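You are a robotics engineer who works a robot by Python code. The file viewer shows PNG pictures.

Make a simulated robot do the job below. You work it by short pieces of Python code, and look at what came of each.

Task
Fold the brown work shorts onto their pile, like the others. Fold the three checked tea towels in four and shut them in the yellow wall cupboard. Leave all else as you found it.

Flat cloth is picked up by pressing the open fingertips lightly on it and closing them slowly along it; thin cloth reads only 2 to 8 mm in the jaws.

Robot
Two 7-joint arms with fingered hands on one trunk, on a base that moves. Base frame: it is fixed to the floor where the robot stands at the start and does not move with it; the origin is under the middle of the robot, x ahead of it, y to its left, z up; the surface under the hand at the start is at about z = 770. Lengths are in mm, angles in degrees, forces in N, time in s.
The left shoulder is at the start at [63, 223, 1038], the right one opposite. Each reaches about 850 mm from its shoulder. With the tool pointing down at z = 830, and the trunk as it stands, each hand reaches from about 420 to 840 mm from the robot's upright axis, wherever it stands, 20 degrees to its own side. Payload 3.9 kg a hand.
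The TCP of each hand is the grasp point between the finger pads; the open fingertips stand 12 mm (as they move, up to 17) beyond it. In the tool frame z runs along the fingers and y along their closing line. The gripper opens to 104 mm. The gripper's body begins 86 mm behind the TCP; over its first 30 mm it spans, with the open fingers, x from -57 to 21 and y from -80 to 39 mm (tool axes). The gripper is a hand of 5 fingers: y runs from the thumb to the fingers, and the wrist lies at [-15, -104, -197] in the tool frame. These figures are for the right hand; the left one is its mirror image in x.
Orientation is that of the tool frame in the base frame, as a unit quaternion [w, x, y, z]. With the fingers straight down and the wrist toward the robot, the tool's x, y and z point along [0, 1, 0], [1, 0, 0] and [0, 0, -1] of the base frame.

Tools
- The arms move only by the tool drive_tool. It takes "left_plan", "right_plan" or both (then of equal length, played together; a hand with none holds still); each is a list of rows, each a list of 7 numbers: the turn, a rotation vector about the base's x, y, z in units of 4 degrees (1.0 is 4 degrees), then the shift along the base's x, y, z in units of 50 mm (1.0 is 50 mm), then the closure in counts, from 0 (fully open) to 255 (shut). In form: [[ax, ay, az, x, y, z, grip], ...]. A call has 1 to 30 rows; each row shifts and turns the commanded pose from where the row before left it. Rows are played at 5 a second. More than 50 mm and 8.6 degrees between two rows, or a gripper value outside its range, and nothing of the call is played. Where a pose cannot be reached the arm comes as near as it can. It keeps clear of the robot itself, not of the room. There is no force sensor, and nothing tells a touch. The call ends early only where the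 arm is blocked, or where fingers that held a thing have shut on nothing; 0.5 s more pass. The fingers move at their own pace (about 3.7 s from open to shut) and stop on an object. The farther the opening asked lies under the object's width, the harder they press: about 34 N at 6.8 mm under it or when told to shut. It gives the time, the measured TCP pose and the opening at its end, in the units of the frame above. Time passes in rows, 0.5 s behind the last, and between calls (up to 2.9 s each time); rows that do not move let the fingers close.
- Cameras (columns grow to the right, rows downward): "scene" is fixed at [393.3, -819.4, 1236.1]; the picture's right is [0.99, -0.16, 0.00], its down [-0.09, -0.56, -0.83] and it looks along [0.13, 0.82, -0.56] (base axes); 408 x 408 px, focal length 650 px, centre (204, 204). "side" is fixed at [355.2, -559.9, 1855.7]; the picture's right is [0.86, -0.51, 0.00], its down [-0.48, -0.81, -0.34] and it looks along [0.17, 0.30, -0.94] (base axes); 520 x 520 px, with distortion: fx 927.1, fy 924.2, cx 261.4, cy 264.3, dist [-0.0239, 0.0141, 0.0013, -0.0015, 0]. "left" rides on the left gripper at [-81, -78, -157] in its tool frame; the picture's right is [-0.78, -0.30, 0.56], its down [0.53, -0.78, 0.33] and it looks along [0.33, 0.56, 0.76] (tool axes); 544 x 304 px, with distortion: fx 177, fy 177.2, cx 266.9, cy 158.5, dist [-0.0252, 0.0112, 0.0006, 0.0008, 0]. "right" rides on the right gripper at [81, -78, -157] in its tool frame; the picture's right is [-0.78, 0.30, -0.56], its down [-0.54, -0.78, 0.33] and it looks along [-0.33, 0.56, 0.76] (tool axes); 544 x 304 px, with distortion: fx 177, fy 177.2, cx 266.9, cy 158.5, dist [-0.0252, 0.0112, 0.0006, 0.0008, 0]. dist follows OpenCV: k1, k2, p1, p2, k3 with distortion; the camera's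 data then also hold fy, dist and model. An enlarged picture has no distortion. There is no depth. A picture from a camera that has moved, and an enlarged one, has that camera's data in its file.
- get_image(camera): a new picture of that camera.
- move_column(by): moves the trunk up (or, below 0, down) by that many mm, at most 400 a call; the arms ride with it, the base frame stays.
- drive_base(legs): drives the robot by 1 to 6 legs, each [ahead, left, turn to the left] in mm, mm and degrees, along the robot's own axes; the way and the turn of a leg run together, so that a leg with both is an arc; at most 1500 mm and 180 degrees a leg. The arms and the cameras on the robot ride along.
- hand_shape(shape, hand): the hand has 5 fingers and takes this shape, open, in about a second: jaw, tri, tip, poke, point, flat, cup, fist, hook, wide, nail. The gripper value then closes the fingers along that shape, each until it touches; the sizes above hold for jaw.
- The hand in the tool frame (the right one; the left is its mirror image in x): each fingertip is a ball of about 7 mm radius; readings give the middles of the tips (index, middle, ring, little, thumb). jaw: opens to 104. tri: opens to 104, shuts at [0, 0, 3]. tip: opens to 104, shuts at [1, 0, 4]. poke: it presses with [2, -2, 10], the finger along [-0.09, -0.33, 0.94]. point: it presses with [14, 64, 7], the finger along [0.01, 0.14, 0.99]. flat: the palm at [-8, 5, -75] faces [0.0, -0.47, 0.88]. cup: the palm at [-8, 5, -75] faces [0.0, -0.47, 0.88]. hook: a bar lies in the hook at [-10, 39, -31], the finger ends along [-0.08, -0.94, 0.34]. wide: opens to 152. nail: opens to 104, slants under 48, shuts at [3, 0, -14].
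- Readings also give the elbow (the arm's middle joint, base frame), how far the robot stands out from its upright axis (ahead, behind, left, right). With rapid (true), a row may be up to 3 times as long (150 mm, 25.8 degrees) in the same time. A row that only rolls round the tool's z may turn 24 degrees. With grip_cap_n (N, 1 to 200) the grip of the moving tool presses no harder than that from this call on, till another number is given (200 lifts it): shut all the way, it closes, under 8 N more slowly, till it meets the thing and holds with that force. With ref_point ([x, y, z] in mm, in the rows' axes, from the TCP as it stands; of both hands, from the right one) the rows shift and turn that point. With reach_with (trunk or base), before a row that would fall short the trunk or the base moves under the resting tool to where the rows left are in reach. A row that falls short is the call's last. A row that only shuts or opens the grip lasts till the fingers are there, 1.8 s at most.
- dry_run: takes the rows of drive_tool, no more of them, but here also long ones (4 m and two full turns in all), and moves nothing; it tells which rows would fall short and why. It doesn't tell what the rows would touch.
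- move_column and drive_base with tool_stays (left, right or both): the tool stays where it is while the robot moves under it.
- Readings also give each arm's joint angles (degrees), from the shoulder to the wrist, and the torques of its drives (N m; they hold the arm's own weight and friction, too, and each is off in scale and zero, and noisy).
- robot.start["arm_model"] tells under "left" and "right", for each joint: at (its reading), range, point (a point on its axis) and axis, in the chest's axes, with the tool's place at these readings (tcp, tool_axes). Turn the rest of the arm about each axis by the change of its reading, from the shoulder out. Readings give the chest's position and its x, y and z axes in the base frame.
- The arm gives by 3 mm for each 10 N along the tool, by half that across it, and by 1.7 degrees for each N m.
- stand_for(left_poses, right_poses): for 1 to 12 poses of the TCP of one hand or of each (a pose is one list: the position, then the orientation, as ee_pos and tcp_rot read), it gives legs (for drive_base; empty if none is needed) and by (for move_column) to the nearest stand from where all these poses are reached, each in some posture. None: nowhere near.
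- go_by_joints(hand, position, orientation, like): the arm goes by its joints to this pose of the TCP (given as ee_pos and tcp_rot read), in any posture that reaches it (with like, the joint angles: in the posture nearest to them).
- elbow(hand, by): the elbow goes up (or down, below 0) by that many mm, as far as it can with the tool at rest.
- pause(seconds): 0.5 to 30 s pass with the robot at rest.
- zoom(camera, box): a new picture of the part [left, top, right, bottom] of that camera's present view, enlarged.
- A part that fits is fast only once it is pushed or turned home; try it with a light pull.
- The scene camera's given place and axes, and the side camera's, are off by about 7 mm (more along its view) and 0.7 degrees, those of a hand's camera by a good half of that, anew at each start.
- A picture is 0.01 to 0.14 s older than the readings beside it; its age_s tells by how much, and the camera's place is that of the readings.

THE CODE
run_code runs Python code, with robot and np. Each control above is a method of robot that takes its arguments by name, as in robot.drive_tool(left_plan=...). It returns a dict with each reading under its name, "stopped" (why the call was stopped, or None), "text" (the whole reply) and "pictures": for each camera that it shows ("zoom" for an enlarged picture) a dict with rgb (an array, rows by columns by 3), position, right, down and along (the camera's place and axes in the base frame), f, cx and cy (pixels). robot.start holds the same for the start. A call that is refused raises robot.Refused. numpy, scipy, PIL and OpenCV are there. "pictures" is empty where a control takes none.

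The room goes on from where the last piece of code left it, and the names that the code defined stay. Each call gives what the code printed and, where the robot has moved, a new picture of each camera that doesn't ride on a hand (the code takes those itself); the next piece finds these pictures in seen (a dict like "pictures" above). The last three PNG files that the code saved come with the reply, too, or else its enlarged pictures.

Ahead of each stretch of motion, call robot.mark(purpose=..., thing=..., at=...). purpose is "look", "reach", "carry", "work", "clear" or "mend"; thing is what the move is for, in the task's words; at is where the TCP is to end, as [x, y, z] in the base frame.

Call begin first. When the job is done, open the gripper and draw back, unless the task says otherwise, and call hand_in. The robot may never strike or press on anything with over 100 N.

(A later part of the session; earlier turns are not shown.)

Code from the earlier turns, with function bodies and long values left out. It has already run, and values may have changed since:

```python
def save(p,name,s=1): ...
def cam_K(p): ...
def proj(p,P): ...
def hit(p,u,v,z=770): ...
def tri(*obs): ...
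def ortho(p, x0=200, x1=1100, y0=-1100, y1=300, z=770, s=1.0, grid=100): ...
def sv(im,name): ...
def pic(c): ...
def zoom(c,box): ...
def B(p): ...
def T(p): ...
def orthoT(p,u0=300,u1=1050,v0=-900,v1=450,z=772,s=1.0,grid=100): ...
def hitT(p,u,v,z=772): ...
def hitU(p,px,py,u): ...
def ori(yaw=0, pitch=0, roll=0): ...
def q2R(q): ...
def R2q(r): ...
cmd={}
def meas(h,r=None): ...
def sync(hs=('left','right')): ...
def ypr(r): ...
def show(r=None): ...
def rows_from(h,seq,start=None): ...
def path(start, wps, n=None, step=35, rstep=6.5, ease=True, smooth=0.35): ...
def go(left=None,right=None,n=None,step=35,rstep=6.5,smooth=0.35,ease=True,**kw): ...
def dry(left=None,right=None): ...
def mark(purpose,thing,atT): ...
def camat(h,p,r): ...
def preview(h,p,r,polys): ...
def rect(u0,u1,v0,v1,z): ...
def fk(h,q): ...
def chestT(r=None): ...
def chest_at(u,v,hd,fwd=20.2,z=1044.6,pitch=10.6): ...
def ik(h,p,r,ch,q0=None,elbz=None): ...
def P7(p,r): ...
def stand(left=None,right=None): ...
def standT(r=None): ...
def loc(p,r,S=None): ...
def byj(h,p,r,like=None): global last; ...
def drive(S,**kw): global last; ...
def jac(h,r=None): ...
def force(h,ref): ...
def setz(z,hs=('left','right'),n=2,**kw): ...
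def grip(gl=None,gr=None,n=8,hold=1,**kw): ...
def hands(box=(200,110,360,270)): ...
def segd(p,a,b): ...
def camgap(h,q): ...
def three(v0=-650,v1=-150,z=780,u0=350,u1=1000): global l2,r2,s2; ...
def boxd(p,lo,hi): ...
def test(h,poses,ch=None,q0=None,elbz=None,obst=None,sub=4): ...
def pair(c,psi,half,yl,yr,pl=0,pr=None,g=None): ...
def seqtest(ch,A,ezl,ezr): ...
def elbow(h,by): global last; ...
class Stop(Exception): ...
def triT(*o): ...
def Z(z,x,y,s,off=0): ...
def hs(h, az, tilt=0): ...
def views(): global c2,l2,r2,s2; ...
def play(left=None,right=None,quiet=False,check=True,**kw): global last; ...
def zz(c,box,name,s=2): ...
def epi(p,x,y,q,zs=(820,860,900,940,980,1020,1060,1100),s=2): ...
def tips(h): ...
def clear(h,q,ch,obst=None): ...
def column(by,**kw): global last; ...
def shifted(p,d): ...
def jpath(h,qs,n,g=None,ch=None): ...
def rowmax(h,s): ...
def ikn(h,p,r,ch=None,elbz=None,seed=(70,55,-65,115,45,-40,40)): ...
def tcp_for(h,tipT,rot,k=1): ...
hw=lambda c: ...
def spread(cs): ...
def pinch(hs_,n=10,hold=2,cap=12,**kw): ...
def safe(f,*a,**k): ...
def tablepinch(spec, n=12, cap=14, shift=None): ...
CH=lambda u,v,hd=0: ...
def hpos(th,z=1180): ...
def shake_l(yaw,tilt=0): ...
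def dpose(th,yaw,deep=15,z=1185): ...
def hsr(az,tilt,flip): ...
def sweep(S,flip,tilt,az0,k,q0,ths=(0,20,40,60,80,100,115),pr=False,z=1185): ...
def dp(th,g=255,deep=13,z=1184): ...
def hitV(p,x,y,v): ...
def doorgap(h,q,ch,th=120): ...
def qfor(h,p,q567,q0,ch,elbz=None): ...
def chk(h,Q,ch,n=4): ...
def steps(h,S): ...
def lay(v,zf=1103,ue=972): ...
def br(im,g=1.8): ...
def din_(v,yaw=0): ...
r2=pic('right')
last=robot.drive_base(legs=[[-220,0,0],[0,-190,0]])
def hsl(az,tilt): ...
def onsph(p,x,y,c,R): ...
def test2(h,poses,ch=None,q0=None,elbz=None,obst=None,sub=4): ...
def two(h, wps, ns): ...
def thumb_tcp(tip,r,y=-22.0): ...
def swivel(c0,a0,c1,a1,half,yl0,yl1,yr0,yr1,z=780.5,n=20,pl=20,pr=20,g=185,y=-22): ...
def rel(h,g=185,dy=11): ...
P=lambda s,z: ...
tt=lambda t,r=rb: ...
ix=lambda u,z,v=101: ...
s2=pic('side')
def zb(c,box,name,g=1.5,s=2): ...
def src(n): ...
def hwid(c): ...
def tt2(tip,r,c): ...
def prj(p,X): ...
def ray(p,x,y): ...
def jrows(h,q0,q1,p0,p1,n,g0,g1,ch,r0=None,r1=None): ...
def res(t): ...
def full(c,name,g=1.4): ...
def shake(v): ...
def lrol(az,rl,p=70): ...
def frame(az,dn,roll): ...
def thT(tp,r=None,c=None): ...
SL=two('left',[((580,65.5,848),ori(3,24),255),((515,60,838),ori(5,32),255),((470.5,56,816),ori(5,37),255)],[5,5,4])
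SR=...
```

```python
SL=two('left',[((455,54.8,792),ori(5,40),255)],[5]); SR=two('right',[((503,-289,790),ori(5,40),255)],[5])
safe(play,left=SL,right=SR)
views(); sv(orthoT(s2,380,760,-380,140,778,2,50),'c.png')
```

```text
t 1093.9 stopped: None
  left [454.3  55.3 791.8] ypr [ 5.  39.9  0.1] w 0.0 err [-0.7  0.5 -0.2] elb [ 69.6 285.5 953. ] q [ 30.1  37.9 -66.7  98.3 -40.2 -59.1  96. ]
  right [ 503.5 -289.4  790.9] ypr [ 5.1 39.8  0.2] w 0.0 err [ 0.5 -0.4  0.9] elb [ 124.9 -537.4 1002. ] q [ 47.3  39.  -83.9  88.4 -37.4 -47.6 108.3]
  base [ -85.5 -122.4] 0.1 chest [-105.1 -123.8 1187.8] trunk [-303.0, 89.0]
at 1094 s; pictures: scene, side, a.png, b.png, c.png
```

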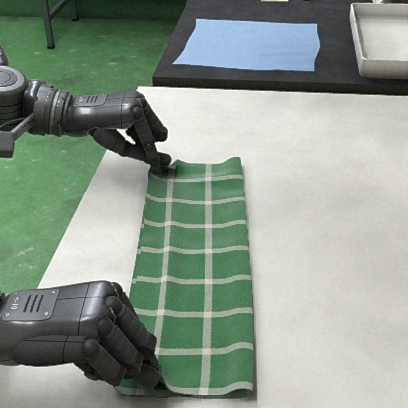

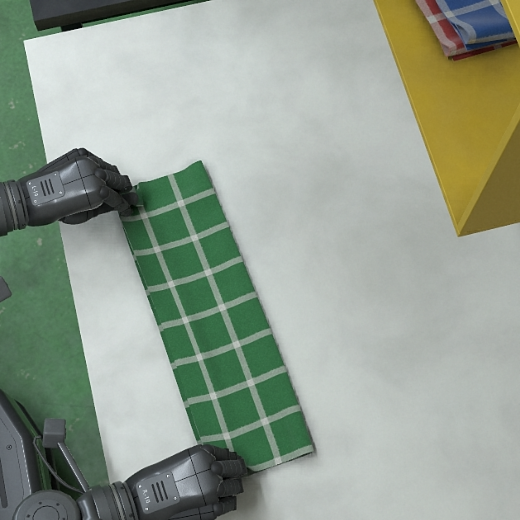

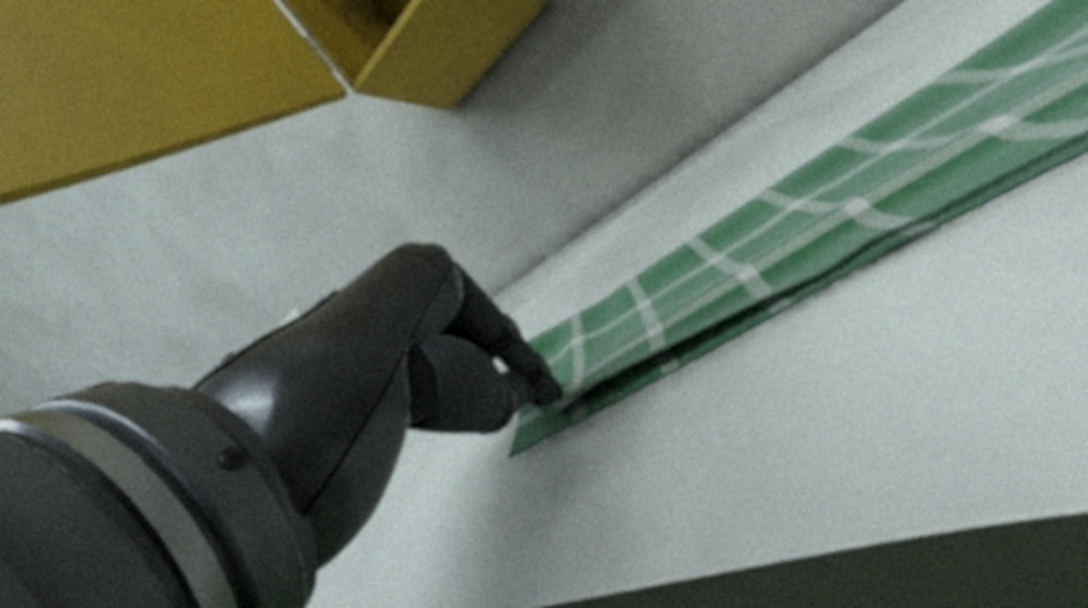

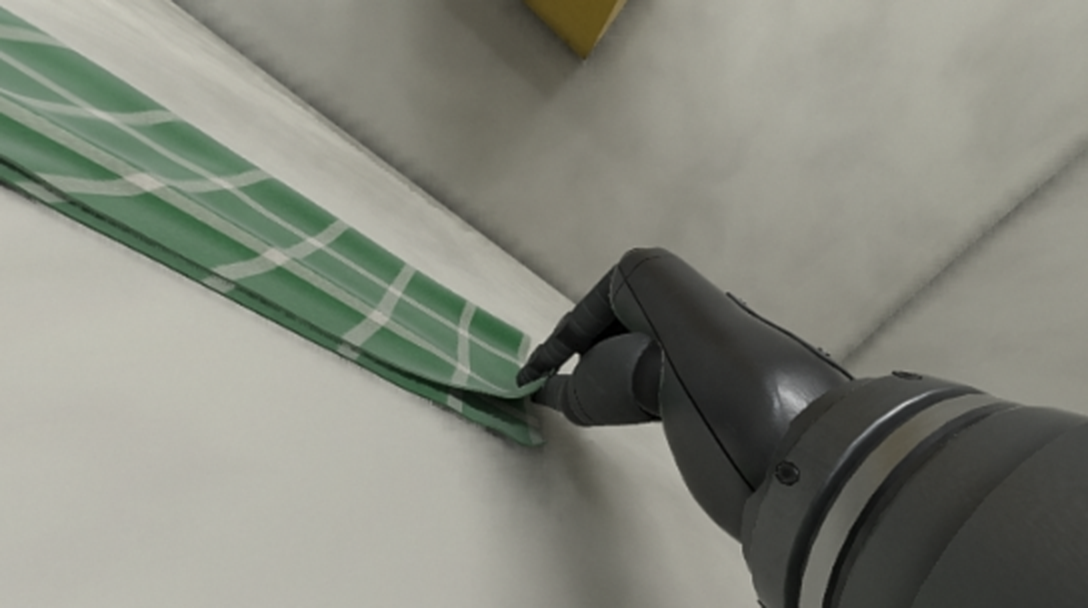

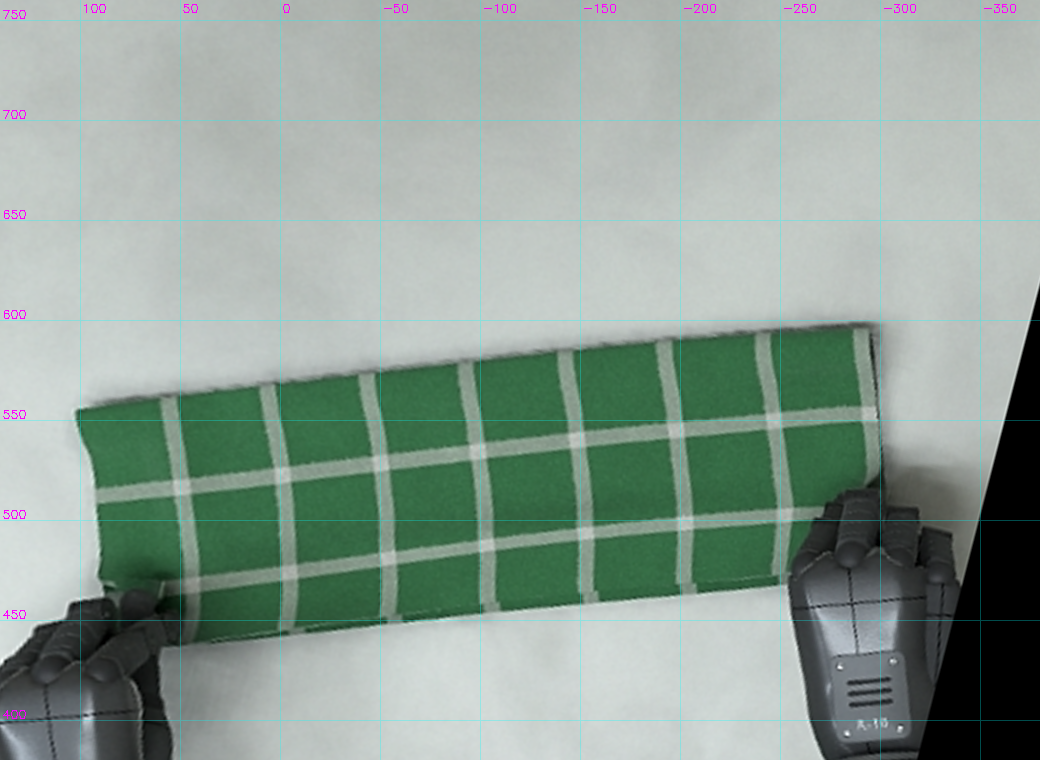

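```python
mark('clear','green tea towel',(415,-40,850))
S={}
for h,yaw2,pit,end,bk in (('left',15,28,(412,-50,850),np.array([-36.,8,6])),('right',40,22,(430,-325,850),np.array([-54.,-5,5]))):
    a_=rel(h); p,r,g=a_[-1]
    S[h]=a_+path(a_[-1],[(p+bk,r,g),(end,ori(yaw2,pit),g)],10)
    print(steps(h,S[h])); test2(h,[S[h][4],S[h][8],S[h][-1]])
SL,SR=swivel((519,-108),5.5,(520,-145),-72,138,15,-36,42,0,pl=28,pr=22,z=777.8,n=22)
print(SL[0][0],SR[0][0])
print([ (x[0].round()) for x in S['left']])
```

```text
(np.float64(2.7), np.float64(21.3))
   l [463.  56. 799.] e 0.0 q [ 31.  37. -66.  98. -39. -59.  95.] elb [ 76. 285. 955.] cam 107 cup/table [366  34] door 280
   l [427.  41. 813.] e 0.0 q [ 29.  38. -67. 107. -36. -67.  90.] elb [ 67. 288. 951.] cam 107 cup/table [371  43] door 283
   l [412. -50. 850.] e 0.0 q [ 35.  19. -65. 107. -26. -90.  77.] elb [113. 192. 926.] cam 107 cup/table [368  69] door 295
(np.float64(6.5), np.float64(17.9))
   r [ 511. -288.  797.] e 0.0 q [ 48.  38. -84.  87. -37. -47. 108.] elb [ 129. -534. 1004.] cam 107 cup/table [344  34] door 532
   r [ 452. -300.  812.] e 0.0 q [ 48.  50. -86. 102. -34. -44. 104.] elb [ 100. -582. 1033.] cam 107 cup/table [352  42] door 542
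   r [ 430. -325.  850.] e 0.0 q [  83.   59. -115.  100.  -10.   -5.   92.] elb [ 115. -616. 1153.] cam 107 cup/table [360  71] door 568
[523.2  34.  790.8] [ 546.6 -232.5  788.8]
[array([457.,  55., 794.]), array([459.,  55., 796.]), array([461.,  55., 797.]), array([463.,  56., 799.]), array([463.,  56., 799.]), array([453.,  58., 801.]), array([442.,  59., 803.]), array([435.,  51., 808.]), array([427.,  41., 813.]), array([422.,  24., 821.]), array([419.,   4., 828.]), array([417., -13., 836.]), array([415., -28., 841.]), array([413., -40., 846.]), array([412., -50., 850.])]
at 1094 s; pictures: none, as the robot has not moved
```

```python
safe(play,**S,quiet=True)
s2=pic('side'); sv(orthoT(s2,380,760,-380,140,776,2,50),'c.png'); zz('scene',[100,120,300,408],'a.png',2); show()
```

```text
t 1097.6 stopped: None
  left [411.3 -49.6 850.1] ypr [14.8 27.7 -0.1] w 29.0 err [-0.7  0.4  0.1] elb [110.5 194.3 928. ] q [ 34.4  20.  -64.7 107.7 -25.5 -89.9  76.6]
  right [ 430.3 -325.6  850.4] ypr [39.9 22.3  0.1] w 29.5 err [ 0.3 -0.6  0.4] elb [ 113.1 -618.9 1150. ] q [  82.3   59.1 -113.7  100.8   -1.1   -5.1   82.1]
  base [ -85.5 -122.4] 0.1 chest [-105.3 -124.9 1188.1] trunk [-303.0, 89.0]
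at 1098 s; pictures: scene, side, c.png, a.png
```

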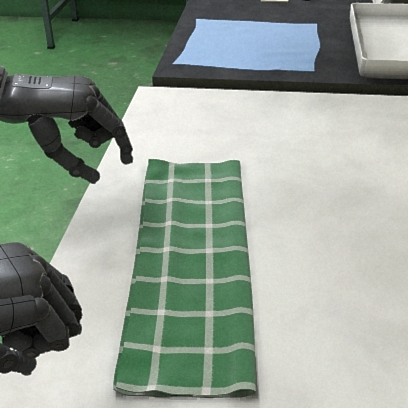

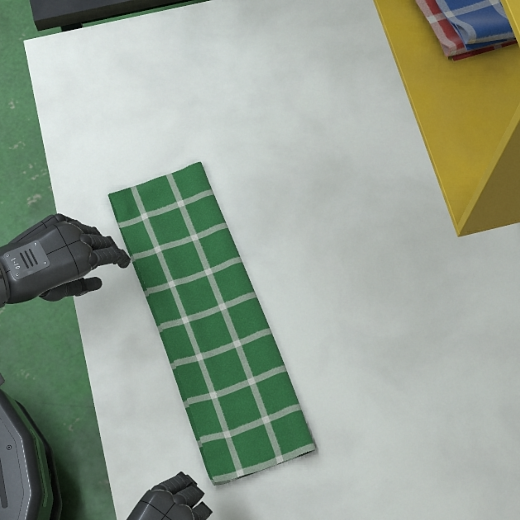

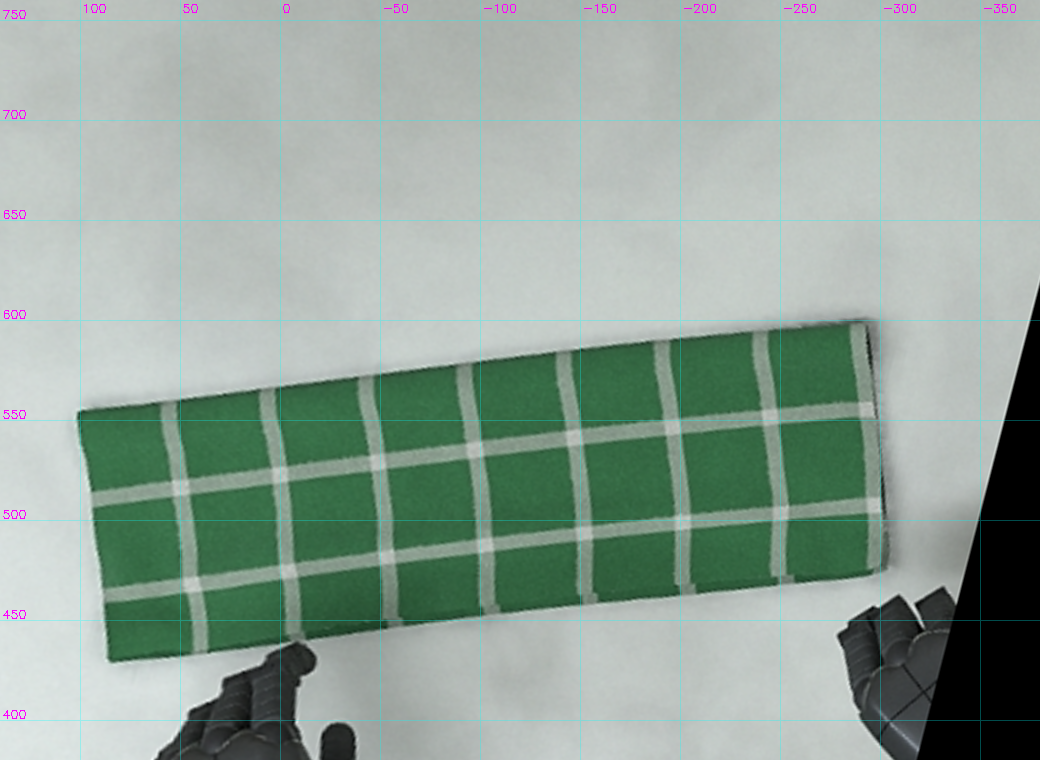

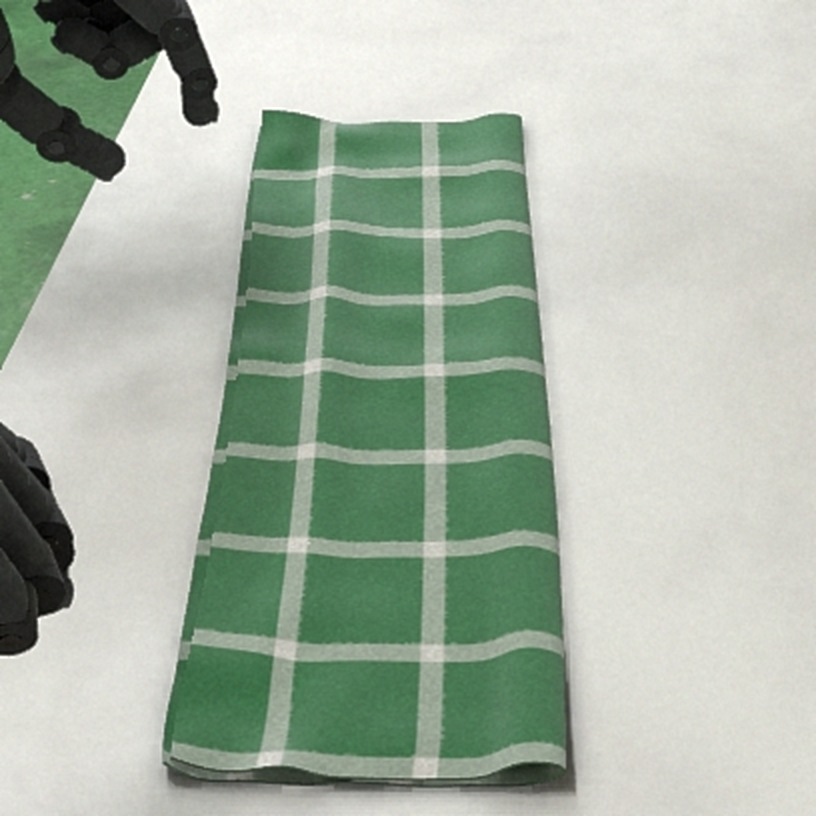

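```python
mark('reach','green tea towel: press to turn the strip',(543,-232,789))
drive((30,-20,0)); show()
SL,SR=swivel((515,-107),6.5,(520,-145),-72,138,15,-36,42,0,pl=28,pr=22,z=777.8,n=22)
test2('left',SL[::6]+[SL[-1]]); test2('right',SR[::6]+[SR[-1]])
print(SL[0][0],SR[0][0])
```

```text
t 1099.7 stopped: None
  left [526.8  49.1 850.3] ypr [14.8 27.9 -0.1] w 29.0 err [0. 0. 0.] elb [226.8 292.4 927. ] q [ 34.4  19.8 -64.8 107.6 -25.6 -90.   76.6]
  right [ 546.1 -226.1  850.3] ypr [39.9 22.   0.2] w 29.5 err [0. 0. 0.] elb [ 229.8 -518.6 1151. ] q [  82.9   59.  -114.3  100.8   -0.9   -5.1   82.1]
  base [ 32.2 -22.9] 0.0 chest [  10.6  -26.  1188.1] trunk [-303.0, 89.0]
t 1099.7 stopped: None
  left [526.8  49.1 850.3] ypr [14.8 27.9 -0.1] w 29.0 err [0. 0. 0.] elb [226.8 292.4 927. ] q [ 34.4  19.8 -64.8 107.6 -25.6 -90.   76.6]
  right [ 546.1 -226.1  850.3] ypr [39.9 22.   0.2] w 29.5 err [0. 0. 0.] elb [ 229.8 -518.6 1151. ] q [  82.9   59.  -114.3  100.8   -0.9   -5.1   82.1]
  base [ 32.2 -22.9] 0.0 chest [  10.6  -26.  1188.1] trunk [-303.0, 89.0]
   l [517.  35. 791.] e 0.0 q [ 31.  17. -69.  99. -31. -85.  84.] elb [211. 278. 912.] cam 107 cup/table [274  45] door 186
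   l [559.  22. 791.] e 0.0 q [ 36.  20. -69.  94. -25. -71.  80.] elb [232. 292. 931.] cam 107 cup/table [273  45] door 173
   l [619. -23. 791.] e 0.0 q [ 45.  18. -72.  81. -14. -47.  74.] elb [273. 281. 961.] cam 107 cup/table [228  45] door 127
   l [657. -83. 791.] e 0.0 q [ 55.  11. -79.  63.  -2. -25.  66.] elb [313. 242. 996.] cam 107 cup/table [201  45] door 96
   l [ 666. -113.  791.] e 0.0 q [ 60.   7. -85.  54.   5. -15.  64.] elb [ 329.  216. 1016.] cam 107 cup/table [195  45] door 93
   r [ 545. -231.  789.] e 0.0 q [ 64.  57. -99.  91.  -7.   1.  78.] elb [ 223. -510. 1094.] cam 107 cup/table [238  49] door 446
   r [ 507. -240.  789.] e 0.0 q [ 53.  62. -90. 103. -11. -13.  81.] elb [ 182. -528. 1083.] cam 107 cup/table [277  49] door 474
   r [ 452. -232.  789.] e 0.0 q [ 41.  64. -85. 118. -20. -39.  90.] elb [ 154. -533. 1065.] cam 107 cup/table [314  49] door 494
   r [ 417. -204.  789.] e 0.0 q [ 35.  57. -85. 126. -23. -65.  93.] elb [ 159. -510. 1024.] cam 107 cup/table [356  49] door 479
   r [ 408. -188.  789.] e 0.0 q [ 33.  51. -84. 127. -24. -75.  93.] elb [ 167. -489. 1000.] cam 107 cup/table [380  49] door 457
[516.8  34.8 790.8] [ 544.9 -231.2  788.8]
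at 1100 s; pictures: scene, side
```

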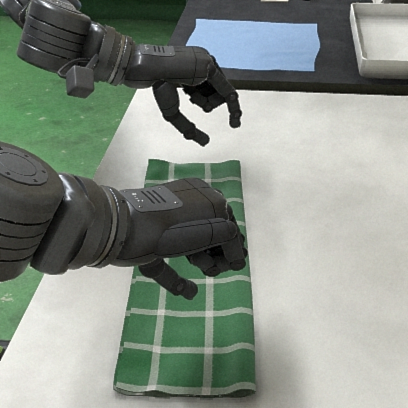

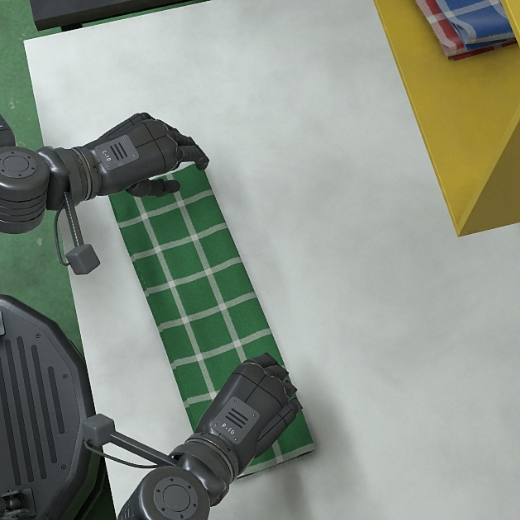

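```python
up=np.array([0,0,1.])
go(left=[(SL[0][0]+up*25,SL[0][1],185),(SL[0][0]+up*9,SL[0][1],185)],right=[(SR[0][0]+up*25,SR[0][1],185),(SR[0][0]+up*9,SR[0][1],185)],n=4,quiet=True)
ref=last
play(left=[(SL[0][0]+up*4,SL[0][1],185),SL[0]],right=[(SR[0][0]+up*4,SR[0][1],185),SR[0]])
print(force('left',ref),force('right',ref)); print(tips('left')[4],tips('right')[4])
```

```text
t 1102.7 stopped: None
  left [517.1  36.1 791.9] ypr [14.9 27.9 -0.1] w 29.0 err [0.3 1.3 1.1] elb [210.5 280.4 913. ] q [ 30.6  17.7 -68.3  99.6 -31.  -85.1  83.3]
  right [ 545.3 -230.1  790.6] ypr [42.1 21.6  0. ] w 29.5 err [0.4 1.1 1.8] elb [ 226.1 -509.3 1099. ] q [  66.5   56.4 -101.6   91.8   -5.7    0.3   78.2]
  base [ 32.1 -22.9] 0.0 chest [   9.8  -25.7 1187.9] trunk [-303.0, 89.0]
[ 1.7 -0.2  1.7] [0.  0.1 2.3]
[500.6  31.9 779.8] [ 532.3 -242.5  779.9]
at 1103 s; pictures: scene, side
```

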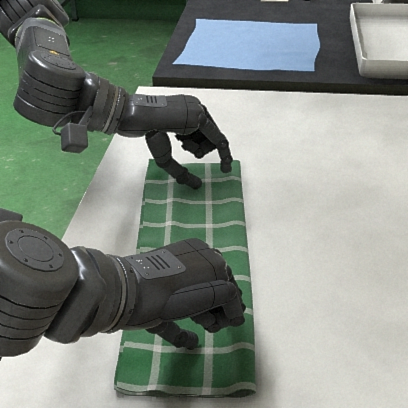

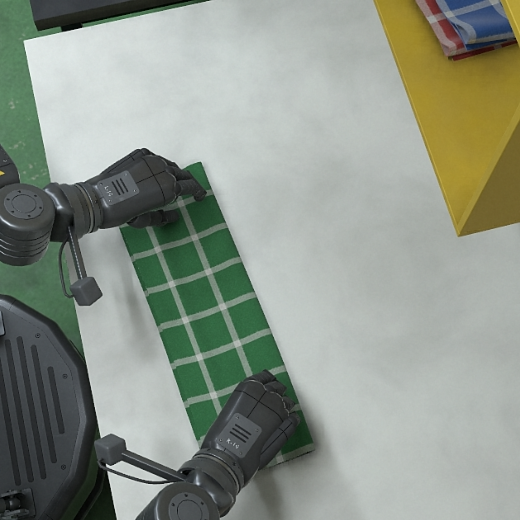

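```python
SL2,SR2=swivel((515,-107),6.5,(520,-145),-72,139,15,-36,42,0,pl=28,pr=22,z=777.4,n=23)
mark('work','green tea towel: turn the strip for the second fold',SR2[-1][0])
safe(play,left=SL2[1:],right=SR2[1:])
views(); sv(orthoT(s2,280,760,-380,140,776,2,50),'c.png')
```

```text
t 1107.9 stopped: None
  left [ 667.8 -110.5  792.8] ypr [-35.9  27.6   0.1] w 30.8 err [1.1 2.1 2.4] elb [ 329.5  217.9 1017. ] q [ 60.1   7.  -84.9  54.4   7.6 -15.7  60.8]
  right [ 408.1 -186.8  791.5] ypr [ 0.2 22.1 -0. ] w 30.2 err [1.  1.2 3.1] elb [ 165.2 -489.4  997. ] q [ 32.3  50.9 -83.  127.1 -23.9 -75.3  91.3]
  base [ 32.1 -22.9] 0.0 chest [  10.   -25.5 1187.9] trunk [-303.0, 89.0]
at 1108 s; pictures: scene, side, a.png, b.png, c.png
```

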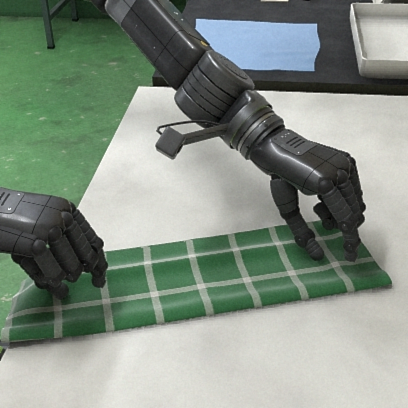

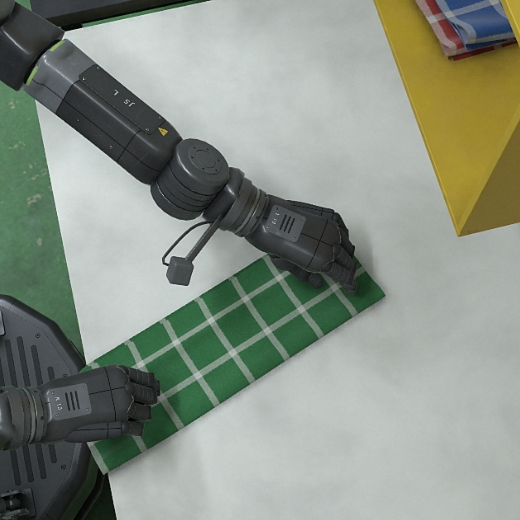

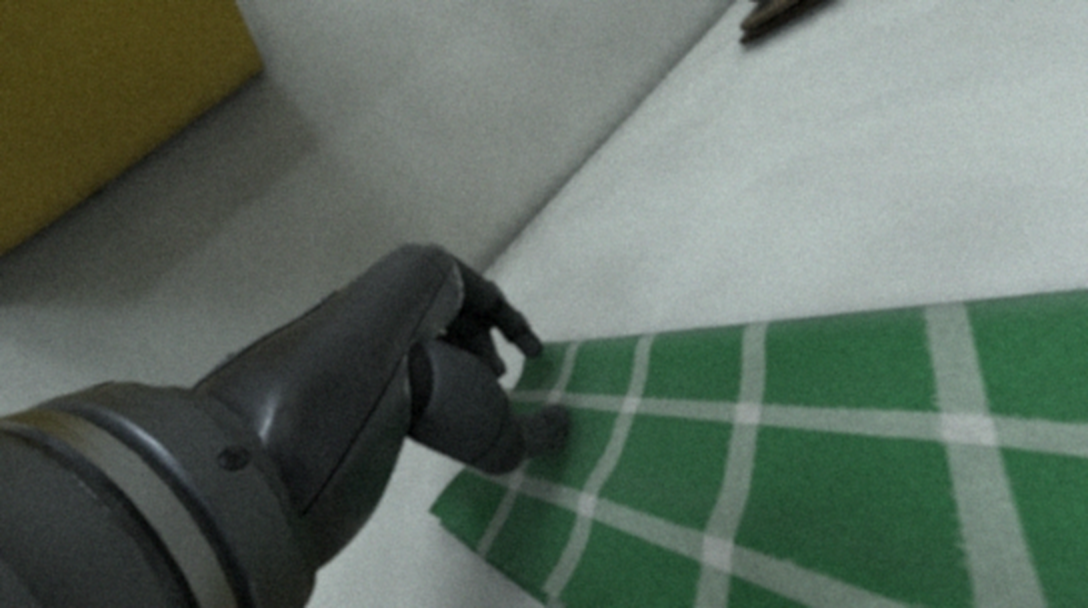

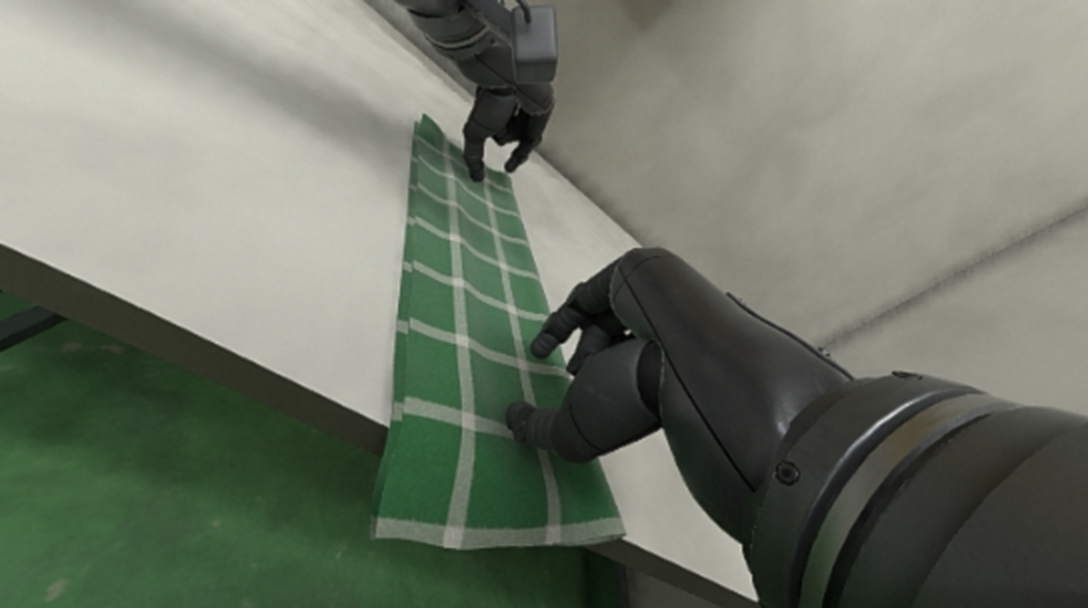

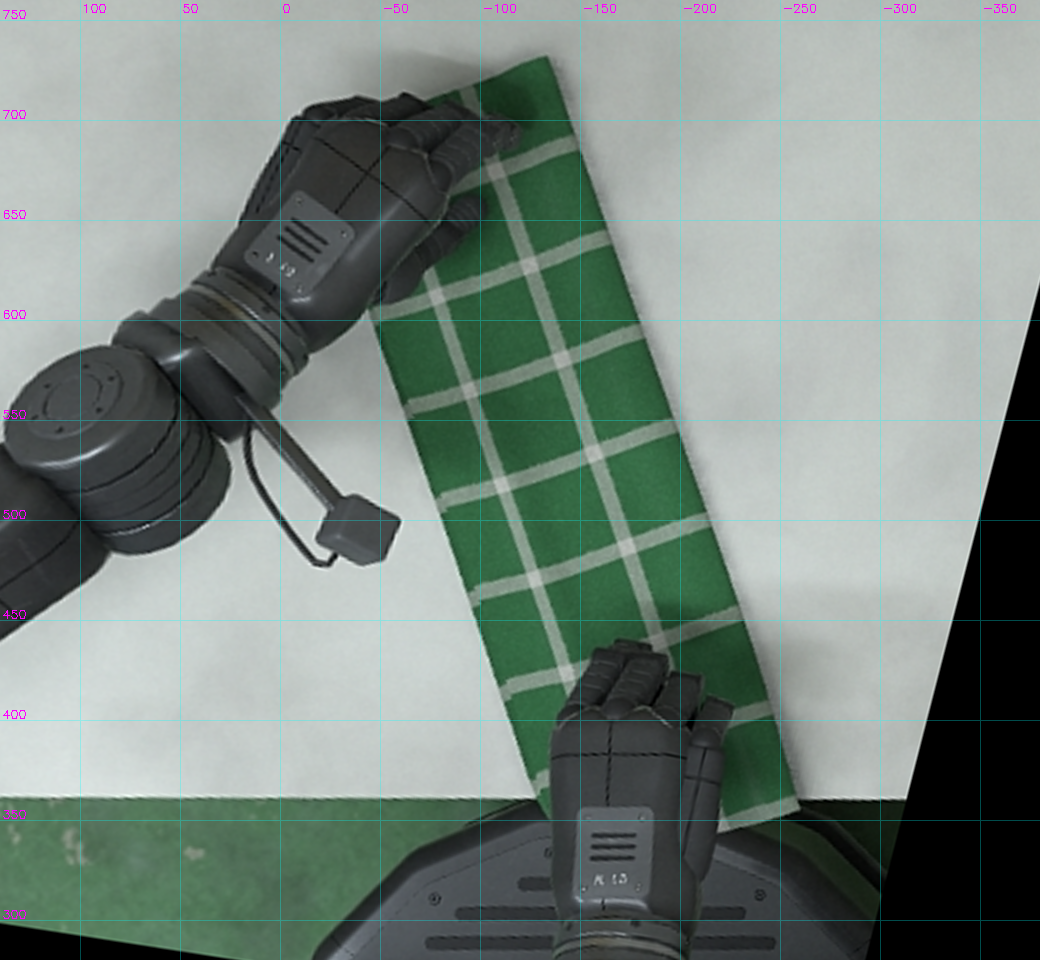

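```python
az=18.6; a=np.radians(az); d=np.array([np.cos(a),np.sin(a),0]); E0=np.array([335,-204.5,0.])
P=lambda s,z: E0+d*s+np.array([0,0,z])
mark('reach','green tea towel: near end of the strip',P(14,775))
W=[(cmd['right'][0]+[-10,-4,35],ori(8,30),170),(P(-25,815),ori(az,48),150),(P(-26,778),ori(az,60),150)]
test2('right',W)
safe(go,right=W,n=11)
zr=zz('right',[170,110,330,250],'c.png',2); zs=zz('side',[45,365,165,485],'a.png',2); print(tips('right')[[0,4]])
```

```text
r [ 397. -192.  823.] e 0.0 q [ 31.  59. -85. 132. -36. -67.  95.] elb [ 142. -516. 1025.] cam 107 cup/table [387  59] door 463
   r [ 311. -212.  815.] e 0.0 q [ 18.  67. -96. 125. -86. -68. 123.] elb [  87. -540. 1046.] cam 107 cup/table [419  78] door 513
   r [ 310. -213.  778.] e 0.0 q [  15.   58.  -97.  107. -100.  -79.  134.] elb [  90. -513. 1000.] cam 107 cup/table [508  44] door 569
t 1111.3 stopped: None
  left [ 667.6 -111.   793. ] ypr [-35.9  27.7   0. ] w 29.0 err [0.8 1.6 2.6] elb [ 329.5  217.9 1017. ] q [ 60.    6.9 -84.7  54.4   7.4 -15.6  60.8]
  right [ 310.4 -211.3  778. ] ypr [18.7 60.  -0. ] w 42.0 err [0.  1.5 0. ] elb [  84.7 -513.5  998. ] q [  12.8   57.5  -94.3  107.2 -100.6  -77.6  133.9]
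  base [ 32.1 -22.9] 0.0 chest [   9.6  -25.8 1188. ] trunk [-303.0, 89.0]
[[ 326.5 -206.2  800. ]
 [ 299.8 -215.5  751.4]]
at 1111 s; pictures: scene, side, c.png, a.png
```

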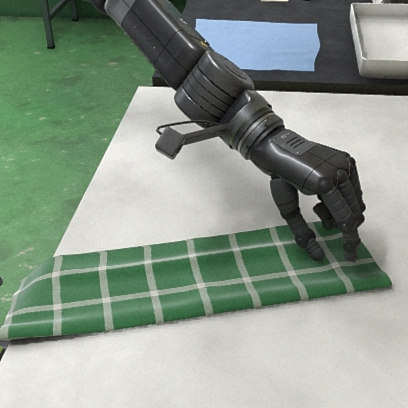

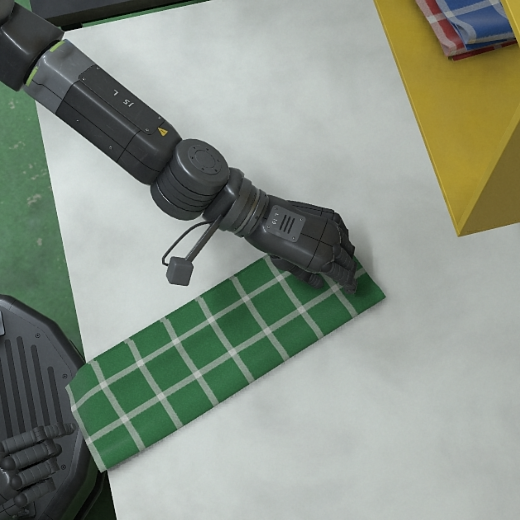

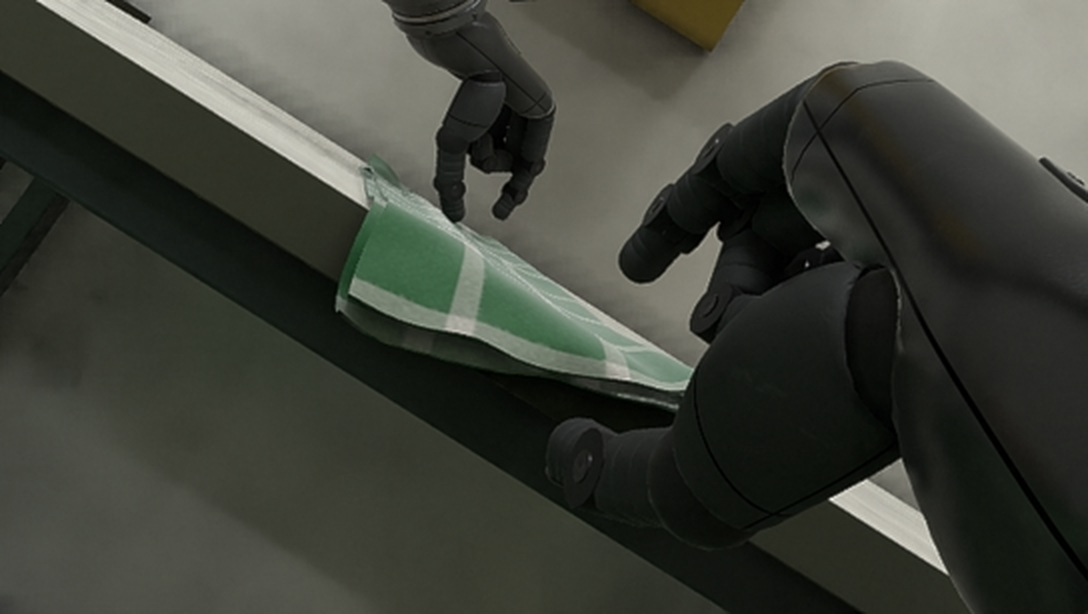

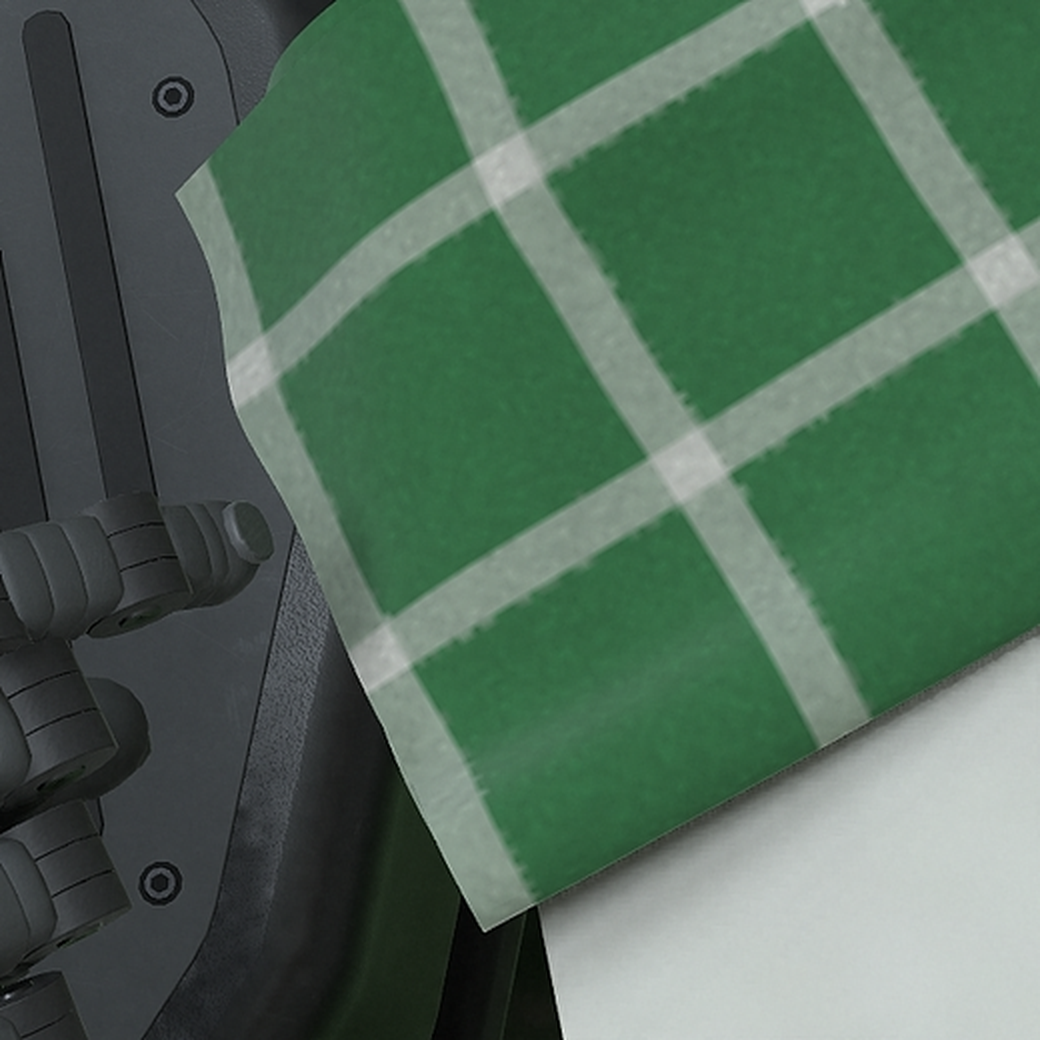

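```python
A1=triT((zs,234/2,388/2),(zr,459/2,333/2)); A2=triT((zs,358/2,672/2),(zr,618/2,378/2)); print(A1,A2)
m_=A1[0]+0.6*(A2[0]-A1[0])+[0,-1.5,0]; print(m_)
print(hitU(zr,418/2,353/2,A1[0][0]+3), hitU(zr,598/2,390/2,A2[0][0]+2))
```

```text
(array([ 332.2, -174. ,  759.6]), [0.6, 0.6]) (array([ 343. , -218.8,  771.4]), [0.4, 0.4])
[ 338.7 -202.4  766.7]
[ 335.2 -168.   748.6] [ 345.  -216.4  765.2]
at 1111 s; pictures: none, as the robot has not moved
```

```python
r_=ori(az,60); vq=m_[1]+(351-m_[0])*np.tan(a); zq=m_[2]+3.5
S=path(cmd['right'],[((330,vq-7,zq),r_,150),((351,vq,zq),r_,150)],5,smooth=0.2)
S+=[(np.array([351-2*i/6,vq-0.7*i/6,zq+(775-zq)*i/6]),r_,150+105*i/6) for i in range(1,7)]; S+=[S[-1]]*3
safe(play,right=S,grip_cap_n=14); cmd['right']=S[-1]
zr=zz('right',[170,110,330,250],'c.png',2); zs=zz('side',[45,365,165,485],'a.png',2); print(tips('right')[[0,4]])
```

```text
t 1116.0 stopped: None
  left [ 667.6 -111.1  793. ] ypr [-35.9  27.7   0. ] w 29.0 err [0.8 1.5 2.6] elb [ 329.5  217.9 1017. ] q [ 60.    6.9 -84.8  54.4   7.5 -15.6  60.8]
  right [ 348.9 -197.2  775.2] ypr [18.6 59.9  0. ] w 11.0 err [-0.1  1.7  0.2] elb [  99.4 -503.2  988. ] q [ 15.9  54.6 -91.6 105.2 -97.3 -72.9 133.7]
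  base [ 32.1 -22.9] 0.0 chest [   9.8  -25.8 1188. ] trunk [-303.0, 89.0]
[[ 353.5 -192.3  781.1]
 [ 346.1 -196.   769.9]]
at 1116 s; pictures: scene, side, c.png, a.png
```

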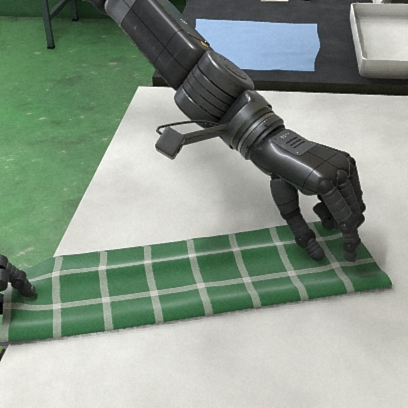

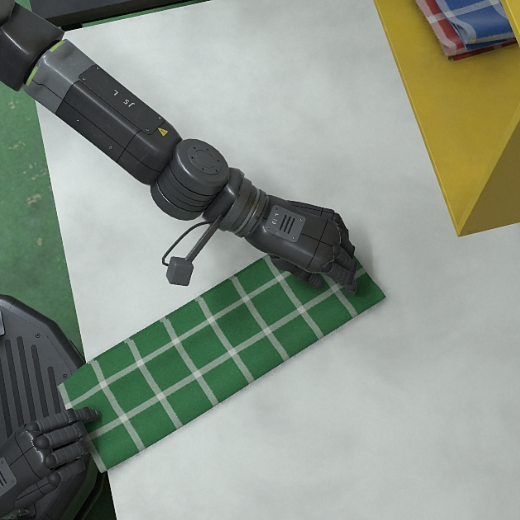

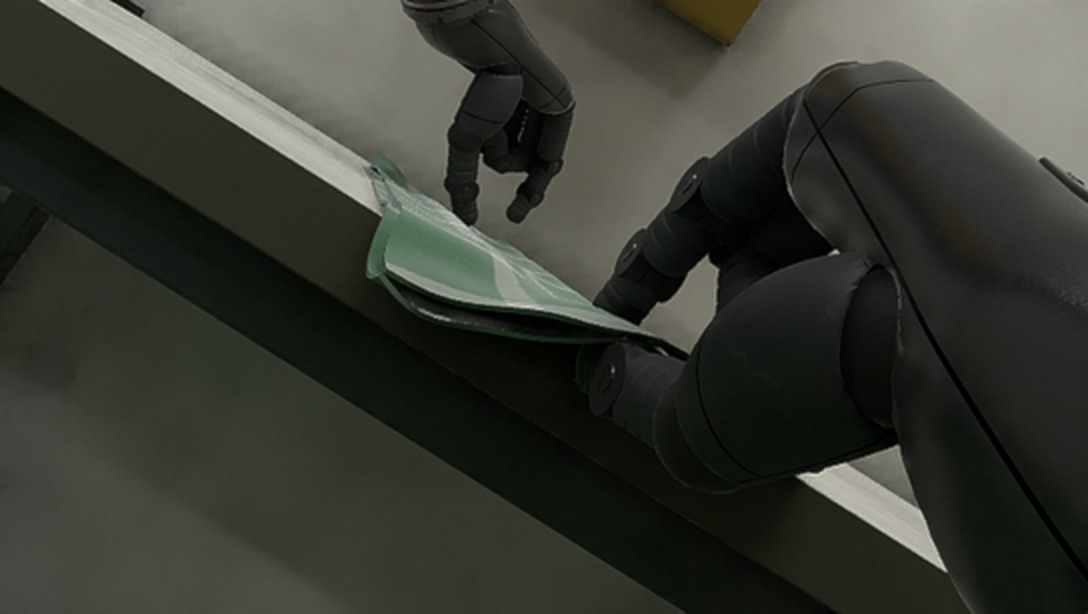

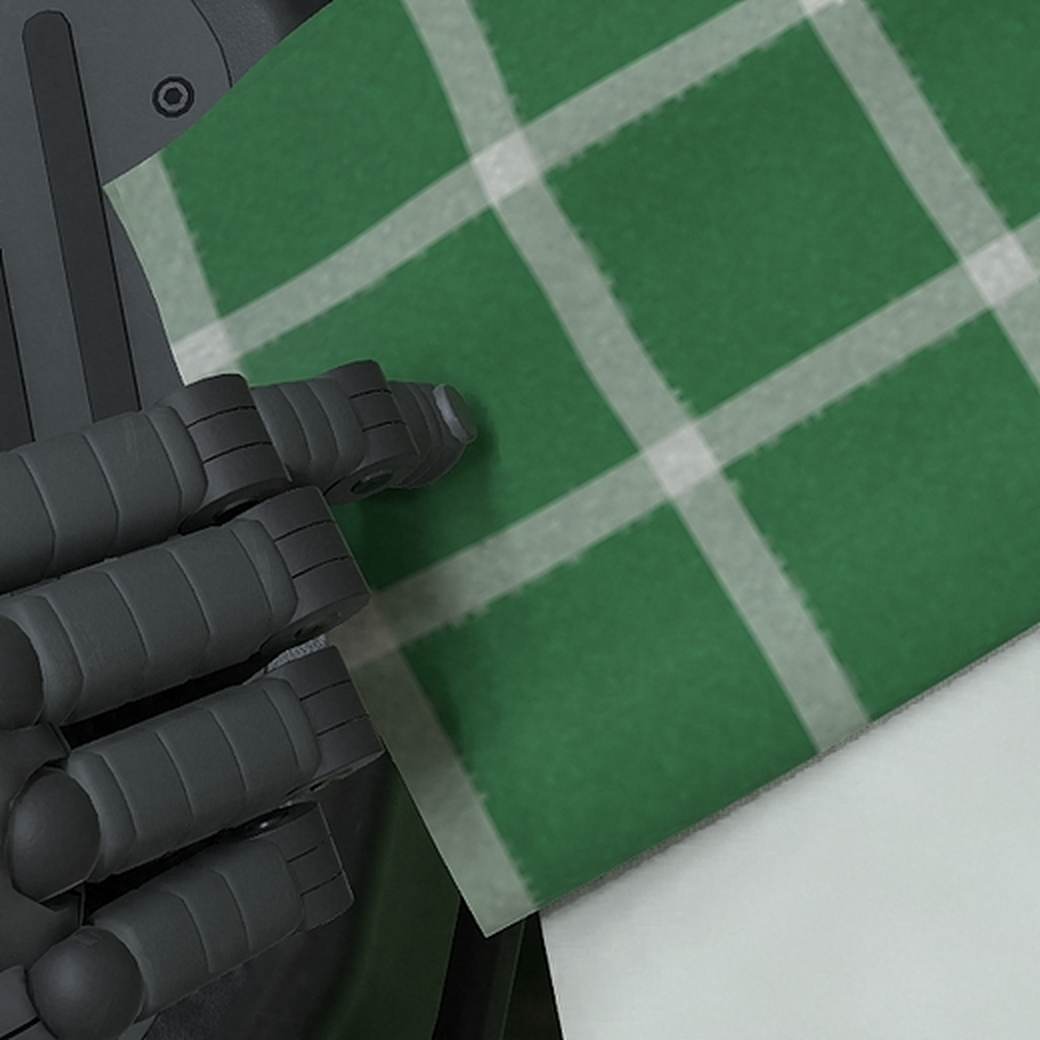

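```python
E0=np.array([334.3,-202.3,0.])
R=[(P(22,815),ori(az,46),255),(P(64,860),ori(az,28),255),(P(150,884),ori(az,12),255),(P(250,876),ori(az,2),255),(P(325,846),ori(az,-5),255)]
pl_=cmd['left'][0]
L=[(pl_,cmd['left'][1],185),(pl_+[0,0,14],cmd['left'][1],185),(pl_+[-30,85,50],ori(-22,32),185),((570,90,860),ori(-8,35),185),((530,150,865),ori(0,38),185)]
test2('right',R+[(P(368,798),ori(az,-14),255)]); test2('left',L)
ns=[4,4,5,5,5]
SR=two('right',R,ns); SL=two('left',L,ns); print(steps('right',SR),steps('left',SL))
camL=[x[0]+x[1].apply([-81,-78,-157]) for x in SL]; cor=[x[0]+63*np.array([-np.sin(a),np.cos(a),0]) for x in SR]
print([round(np.linalg.norm(c_-k_)) for c_,k_ in zip(camL,cor)])
```

```text
r [ 355. -195.  815.] e 0.0 q [ 20.  64. -90. 124. -76. -61. 118.] elb [ 101. -532. 1033.] cam 107 cup/table [455  54] door 530
   r [ 395. -182.  860.] e 0.0 q [ 39.  65. -86. 137. -26. -56.  89.] elb [ 145. -536. 1066.] cam 107 cup/table [371  81] door 475
   r [ 476. -154.  884.] e 0.0 q [ 63.  53. -84. 125.  21. -60.  68.] elb [ 237. -496. 1085.] cam 107 cup/table [259 124] door 385
   r [ 571. -123.  876.] e 0.0 q [ 72.  37. -84.  98.  44. -59.  52.] elb [ 308. -426. 1096.] cam 107 cup/table [162 148] door 300
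   r [642. -99. 846.] e 0.0 q [ 74.  21. -84.  68.  57. -56.  35.] elb [ 347. -347. 1093.] cam 107 cup/table [122 120] door 237
   r [683. -85. 798.] e 0.0 q [ 73.  -2. -79.  21.  70. -54.   5.] elb [ 360. -214. 1089.] cam 107 cup/table [75 72] door 208
   l [ 667. -113.  790.] e 0.0 q [ 59.   6. -84.  53.   6. -15.  61.] elb [ 327.  215. 1013.] cam 107 cup/table [192  45] door 93
   l [ 667. -113.  804.] e 0.0 q [ 61.   7. -85.  56.   8. -17.  61.] elb [ 332.  221. 1022.] cam 107 cup/table [182  48] door 86
   l [637. -28. 840.] e 0.0 q [ 51.  22. -73.  84.  -8. -38.  69.] elb [288. 303. 987.] cam 107 cup/table [181  67] door 80
   l [570.  90. 860.] e 0.0 q [ 38.  39. -66. 108. -20. -55.  77.] elb [216. 389. 978.] cam 107 cup/table [193  94] door 107
   l [530. 150. 865.] e 0.0 q [ 30.  46. -64. 117. -29. -62.  84.] elb [171. 424. 982.] cam 107 cup/table [241 107] door 138
(np.float64(5.3), np.float64(25.4)) (np.float64(3.9), np.float64(33.8))
[211, 206, 202, 196, 189, 180, 167, 153, 134, 110, 87, 72, 74, 97, 129, 160, 187, 211, 229, 246, 261, 275, 289]
at 1116 s; pictures: none, as the robot has not moved
```

```python
mark('work','green tea towel: second fold',P(372,797))
safe(play,left=SL,right=SR)
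views(); sv(orthoT(r2,400,800,-330,90,776,2,50),'c.png'); sv(orthoT(s2,400,800,-330,90,776,2,50),'a.png')
```

```text
t 1122.4 stopped: None
  left [531.1 151.1 864.7] ypr [ 0.2 37.7  0. ] w 29.0 err [ 1.1  1.1 -0.3] elb [172.1 424.4 983. ] q [ 30.5  46.7 -63.6 117.7 -28.3 -62.7  84.4]
  right [642.1 -97.3 845.4] ypr [18.9 -5.  -0.2] w 11.0 err [-0.3  1.4 -0.6] elb [ 346.9 -347.4 1090. ] q [ 73.1  21.2 -83.   69.1  55.8 -56.7  34.8]
  base [ 32.1 -22.9] 0.0 chest [  11.5  -23.7 1187.7] trunk [-303.0, 89.0]
at 1123 s; pictures: scene, side, b.png, c.png, a.png
```

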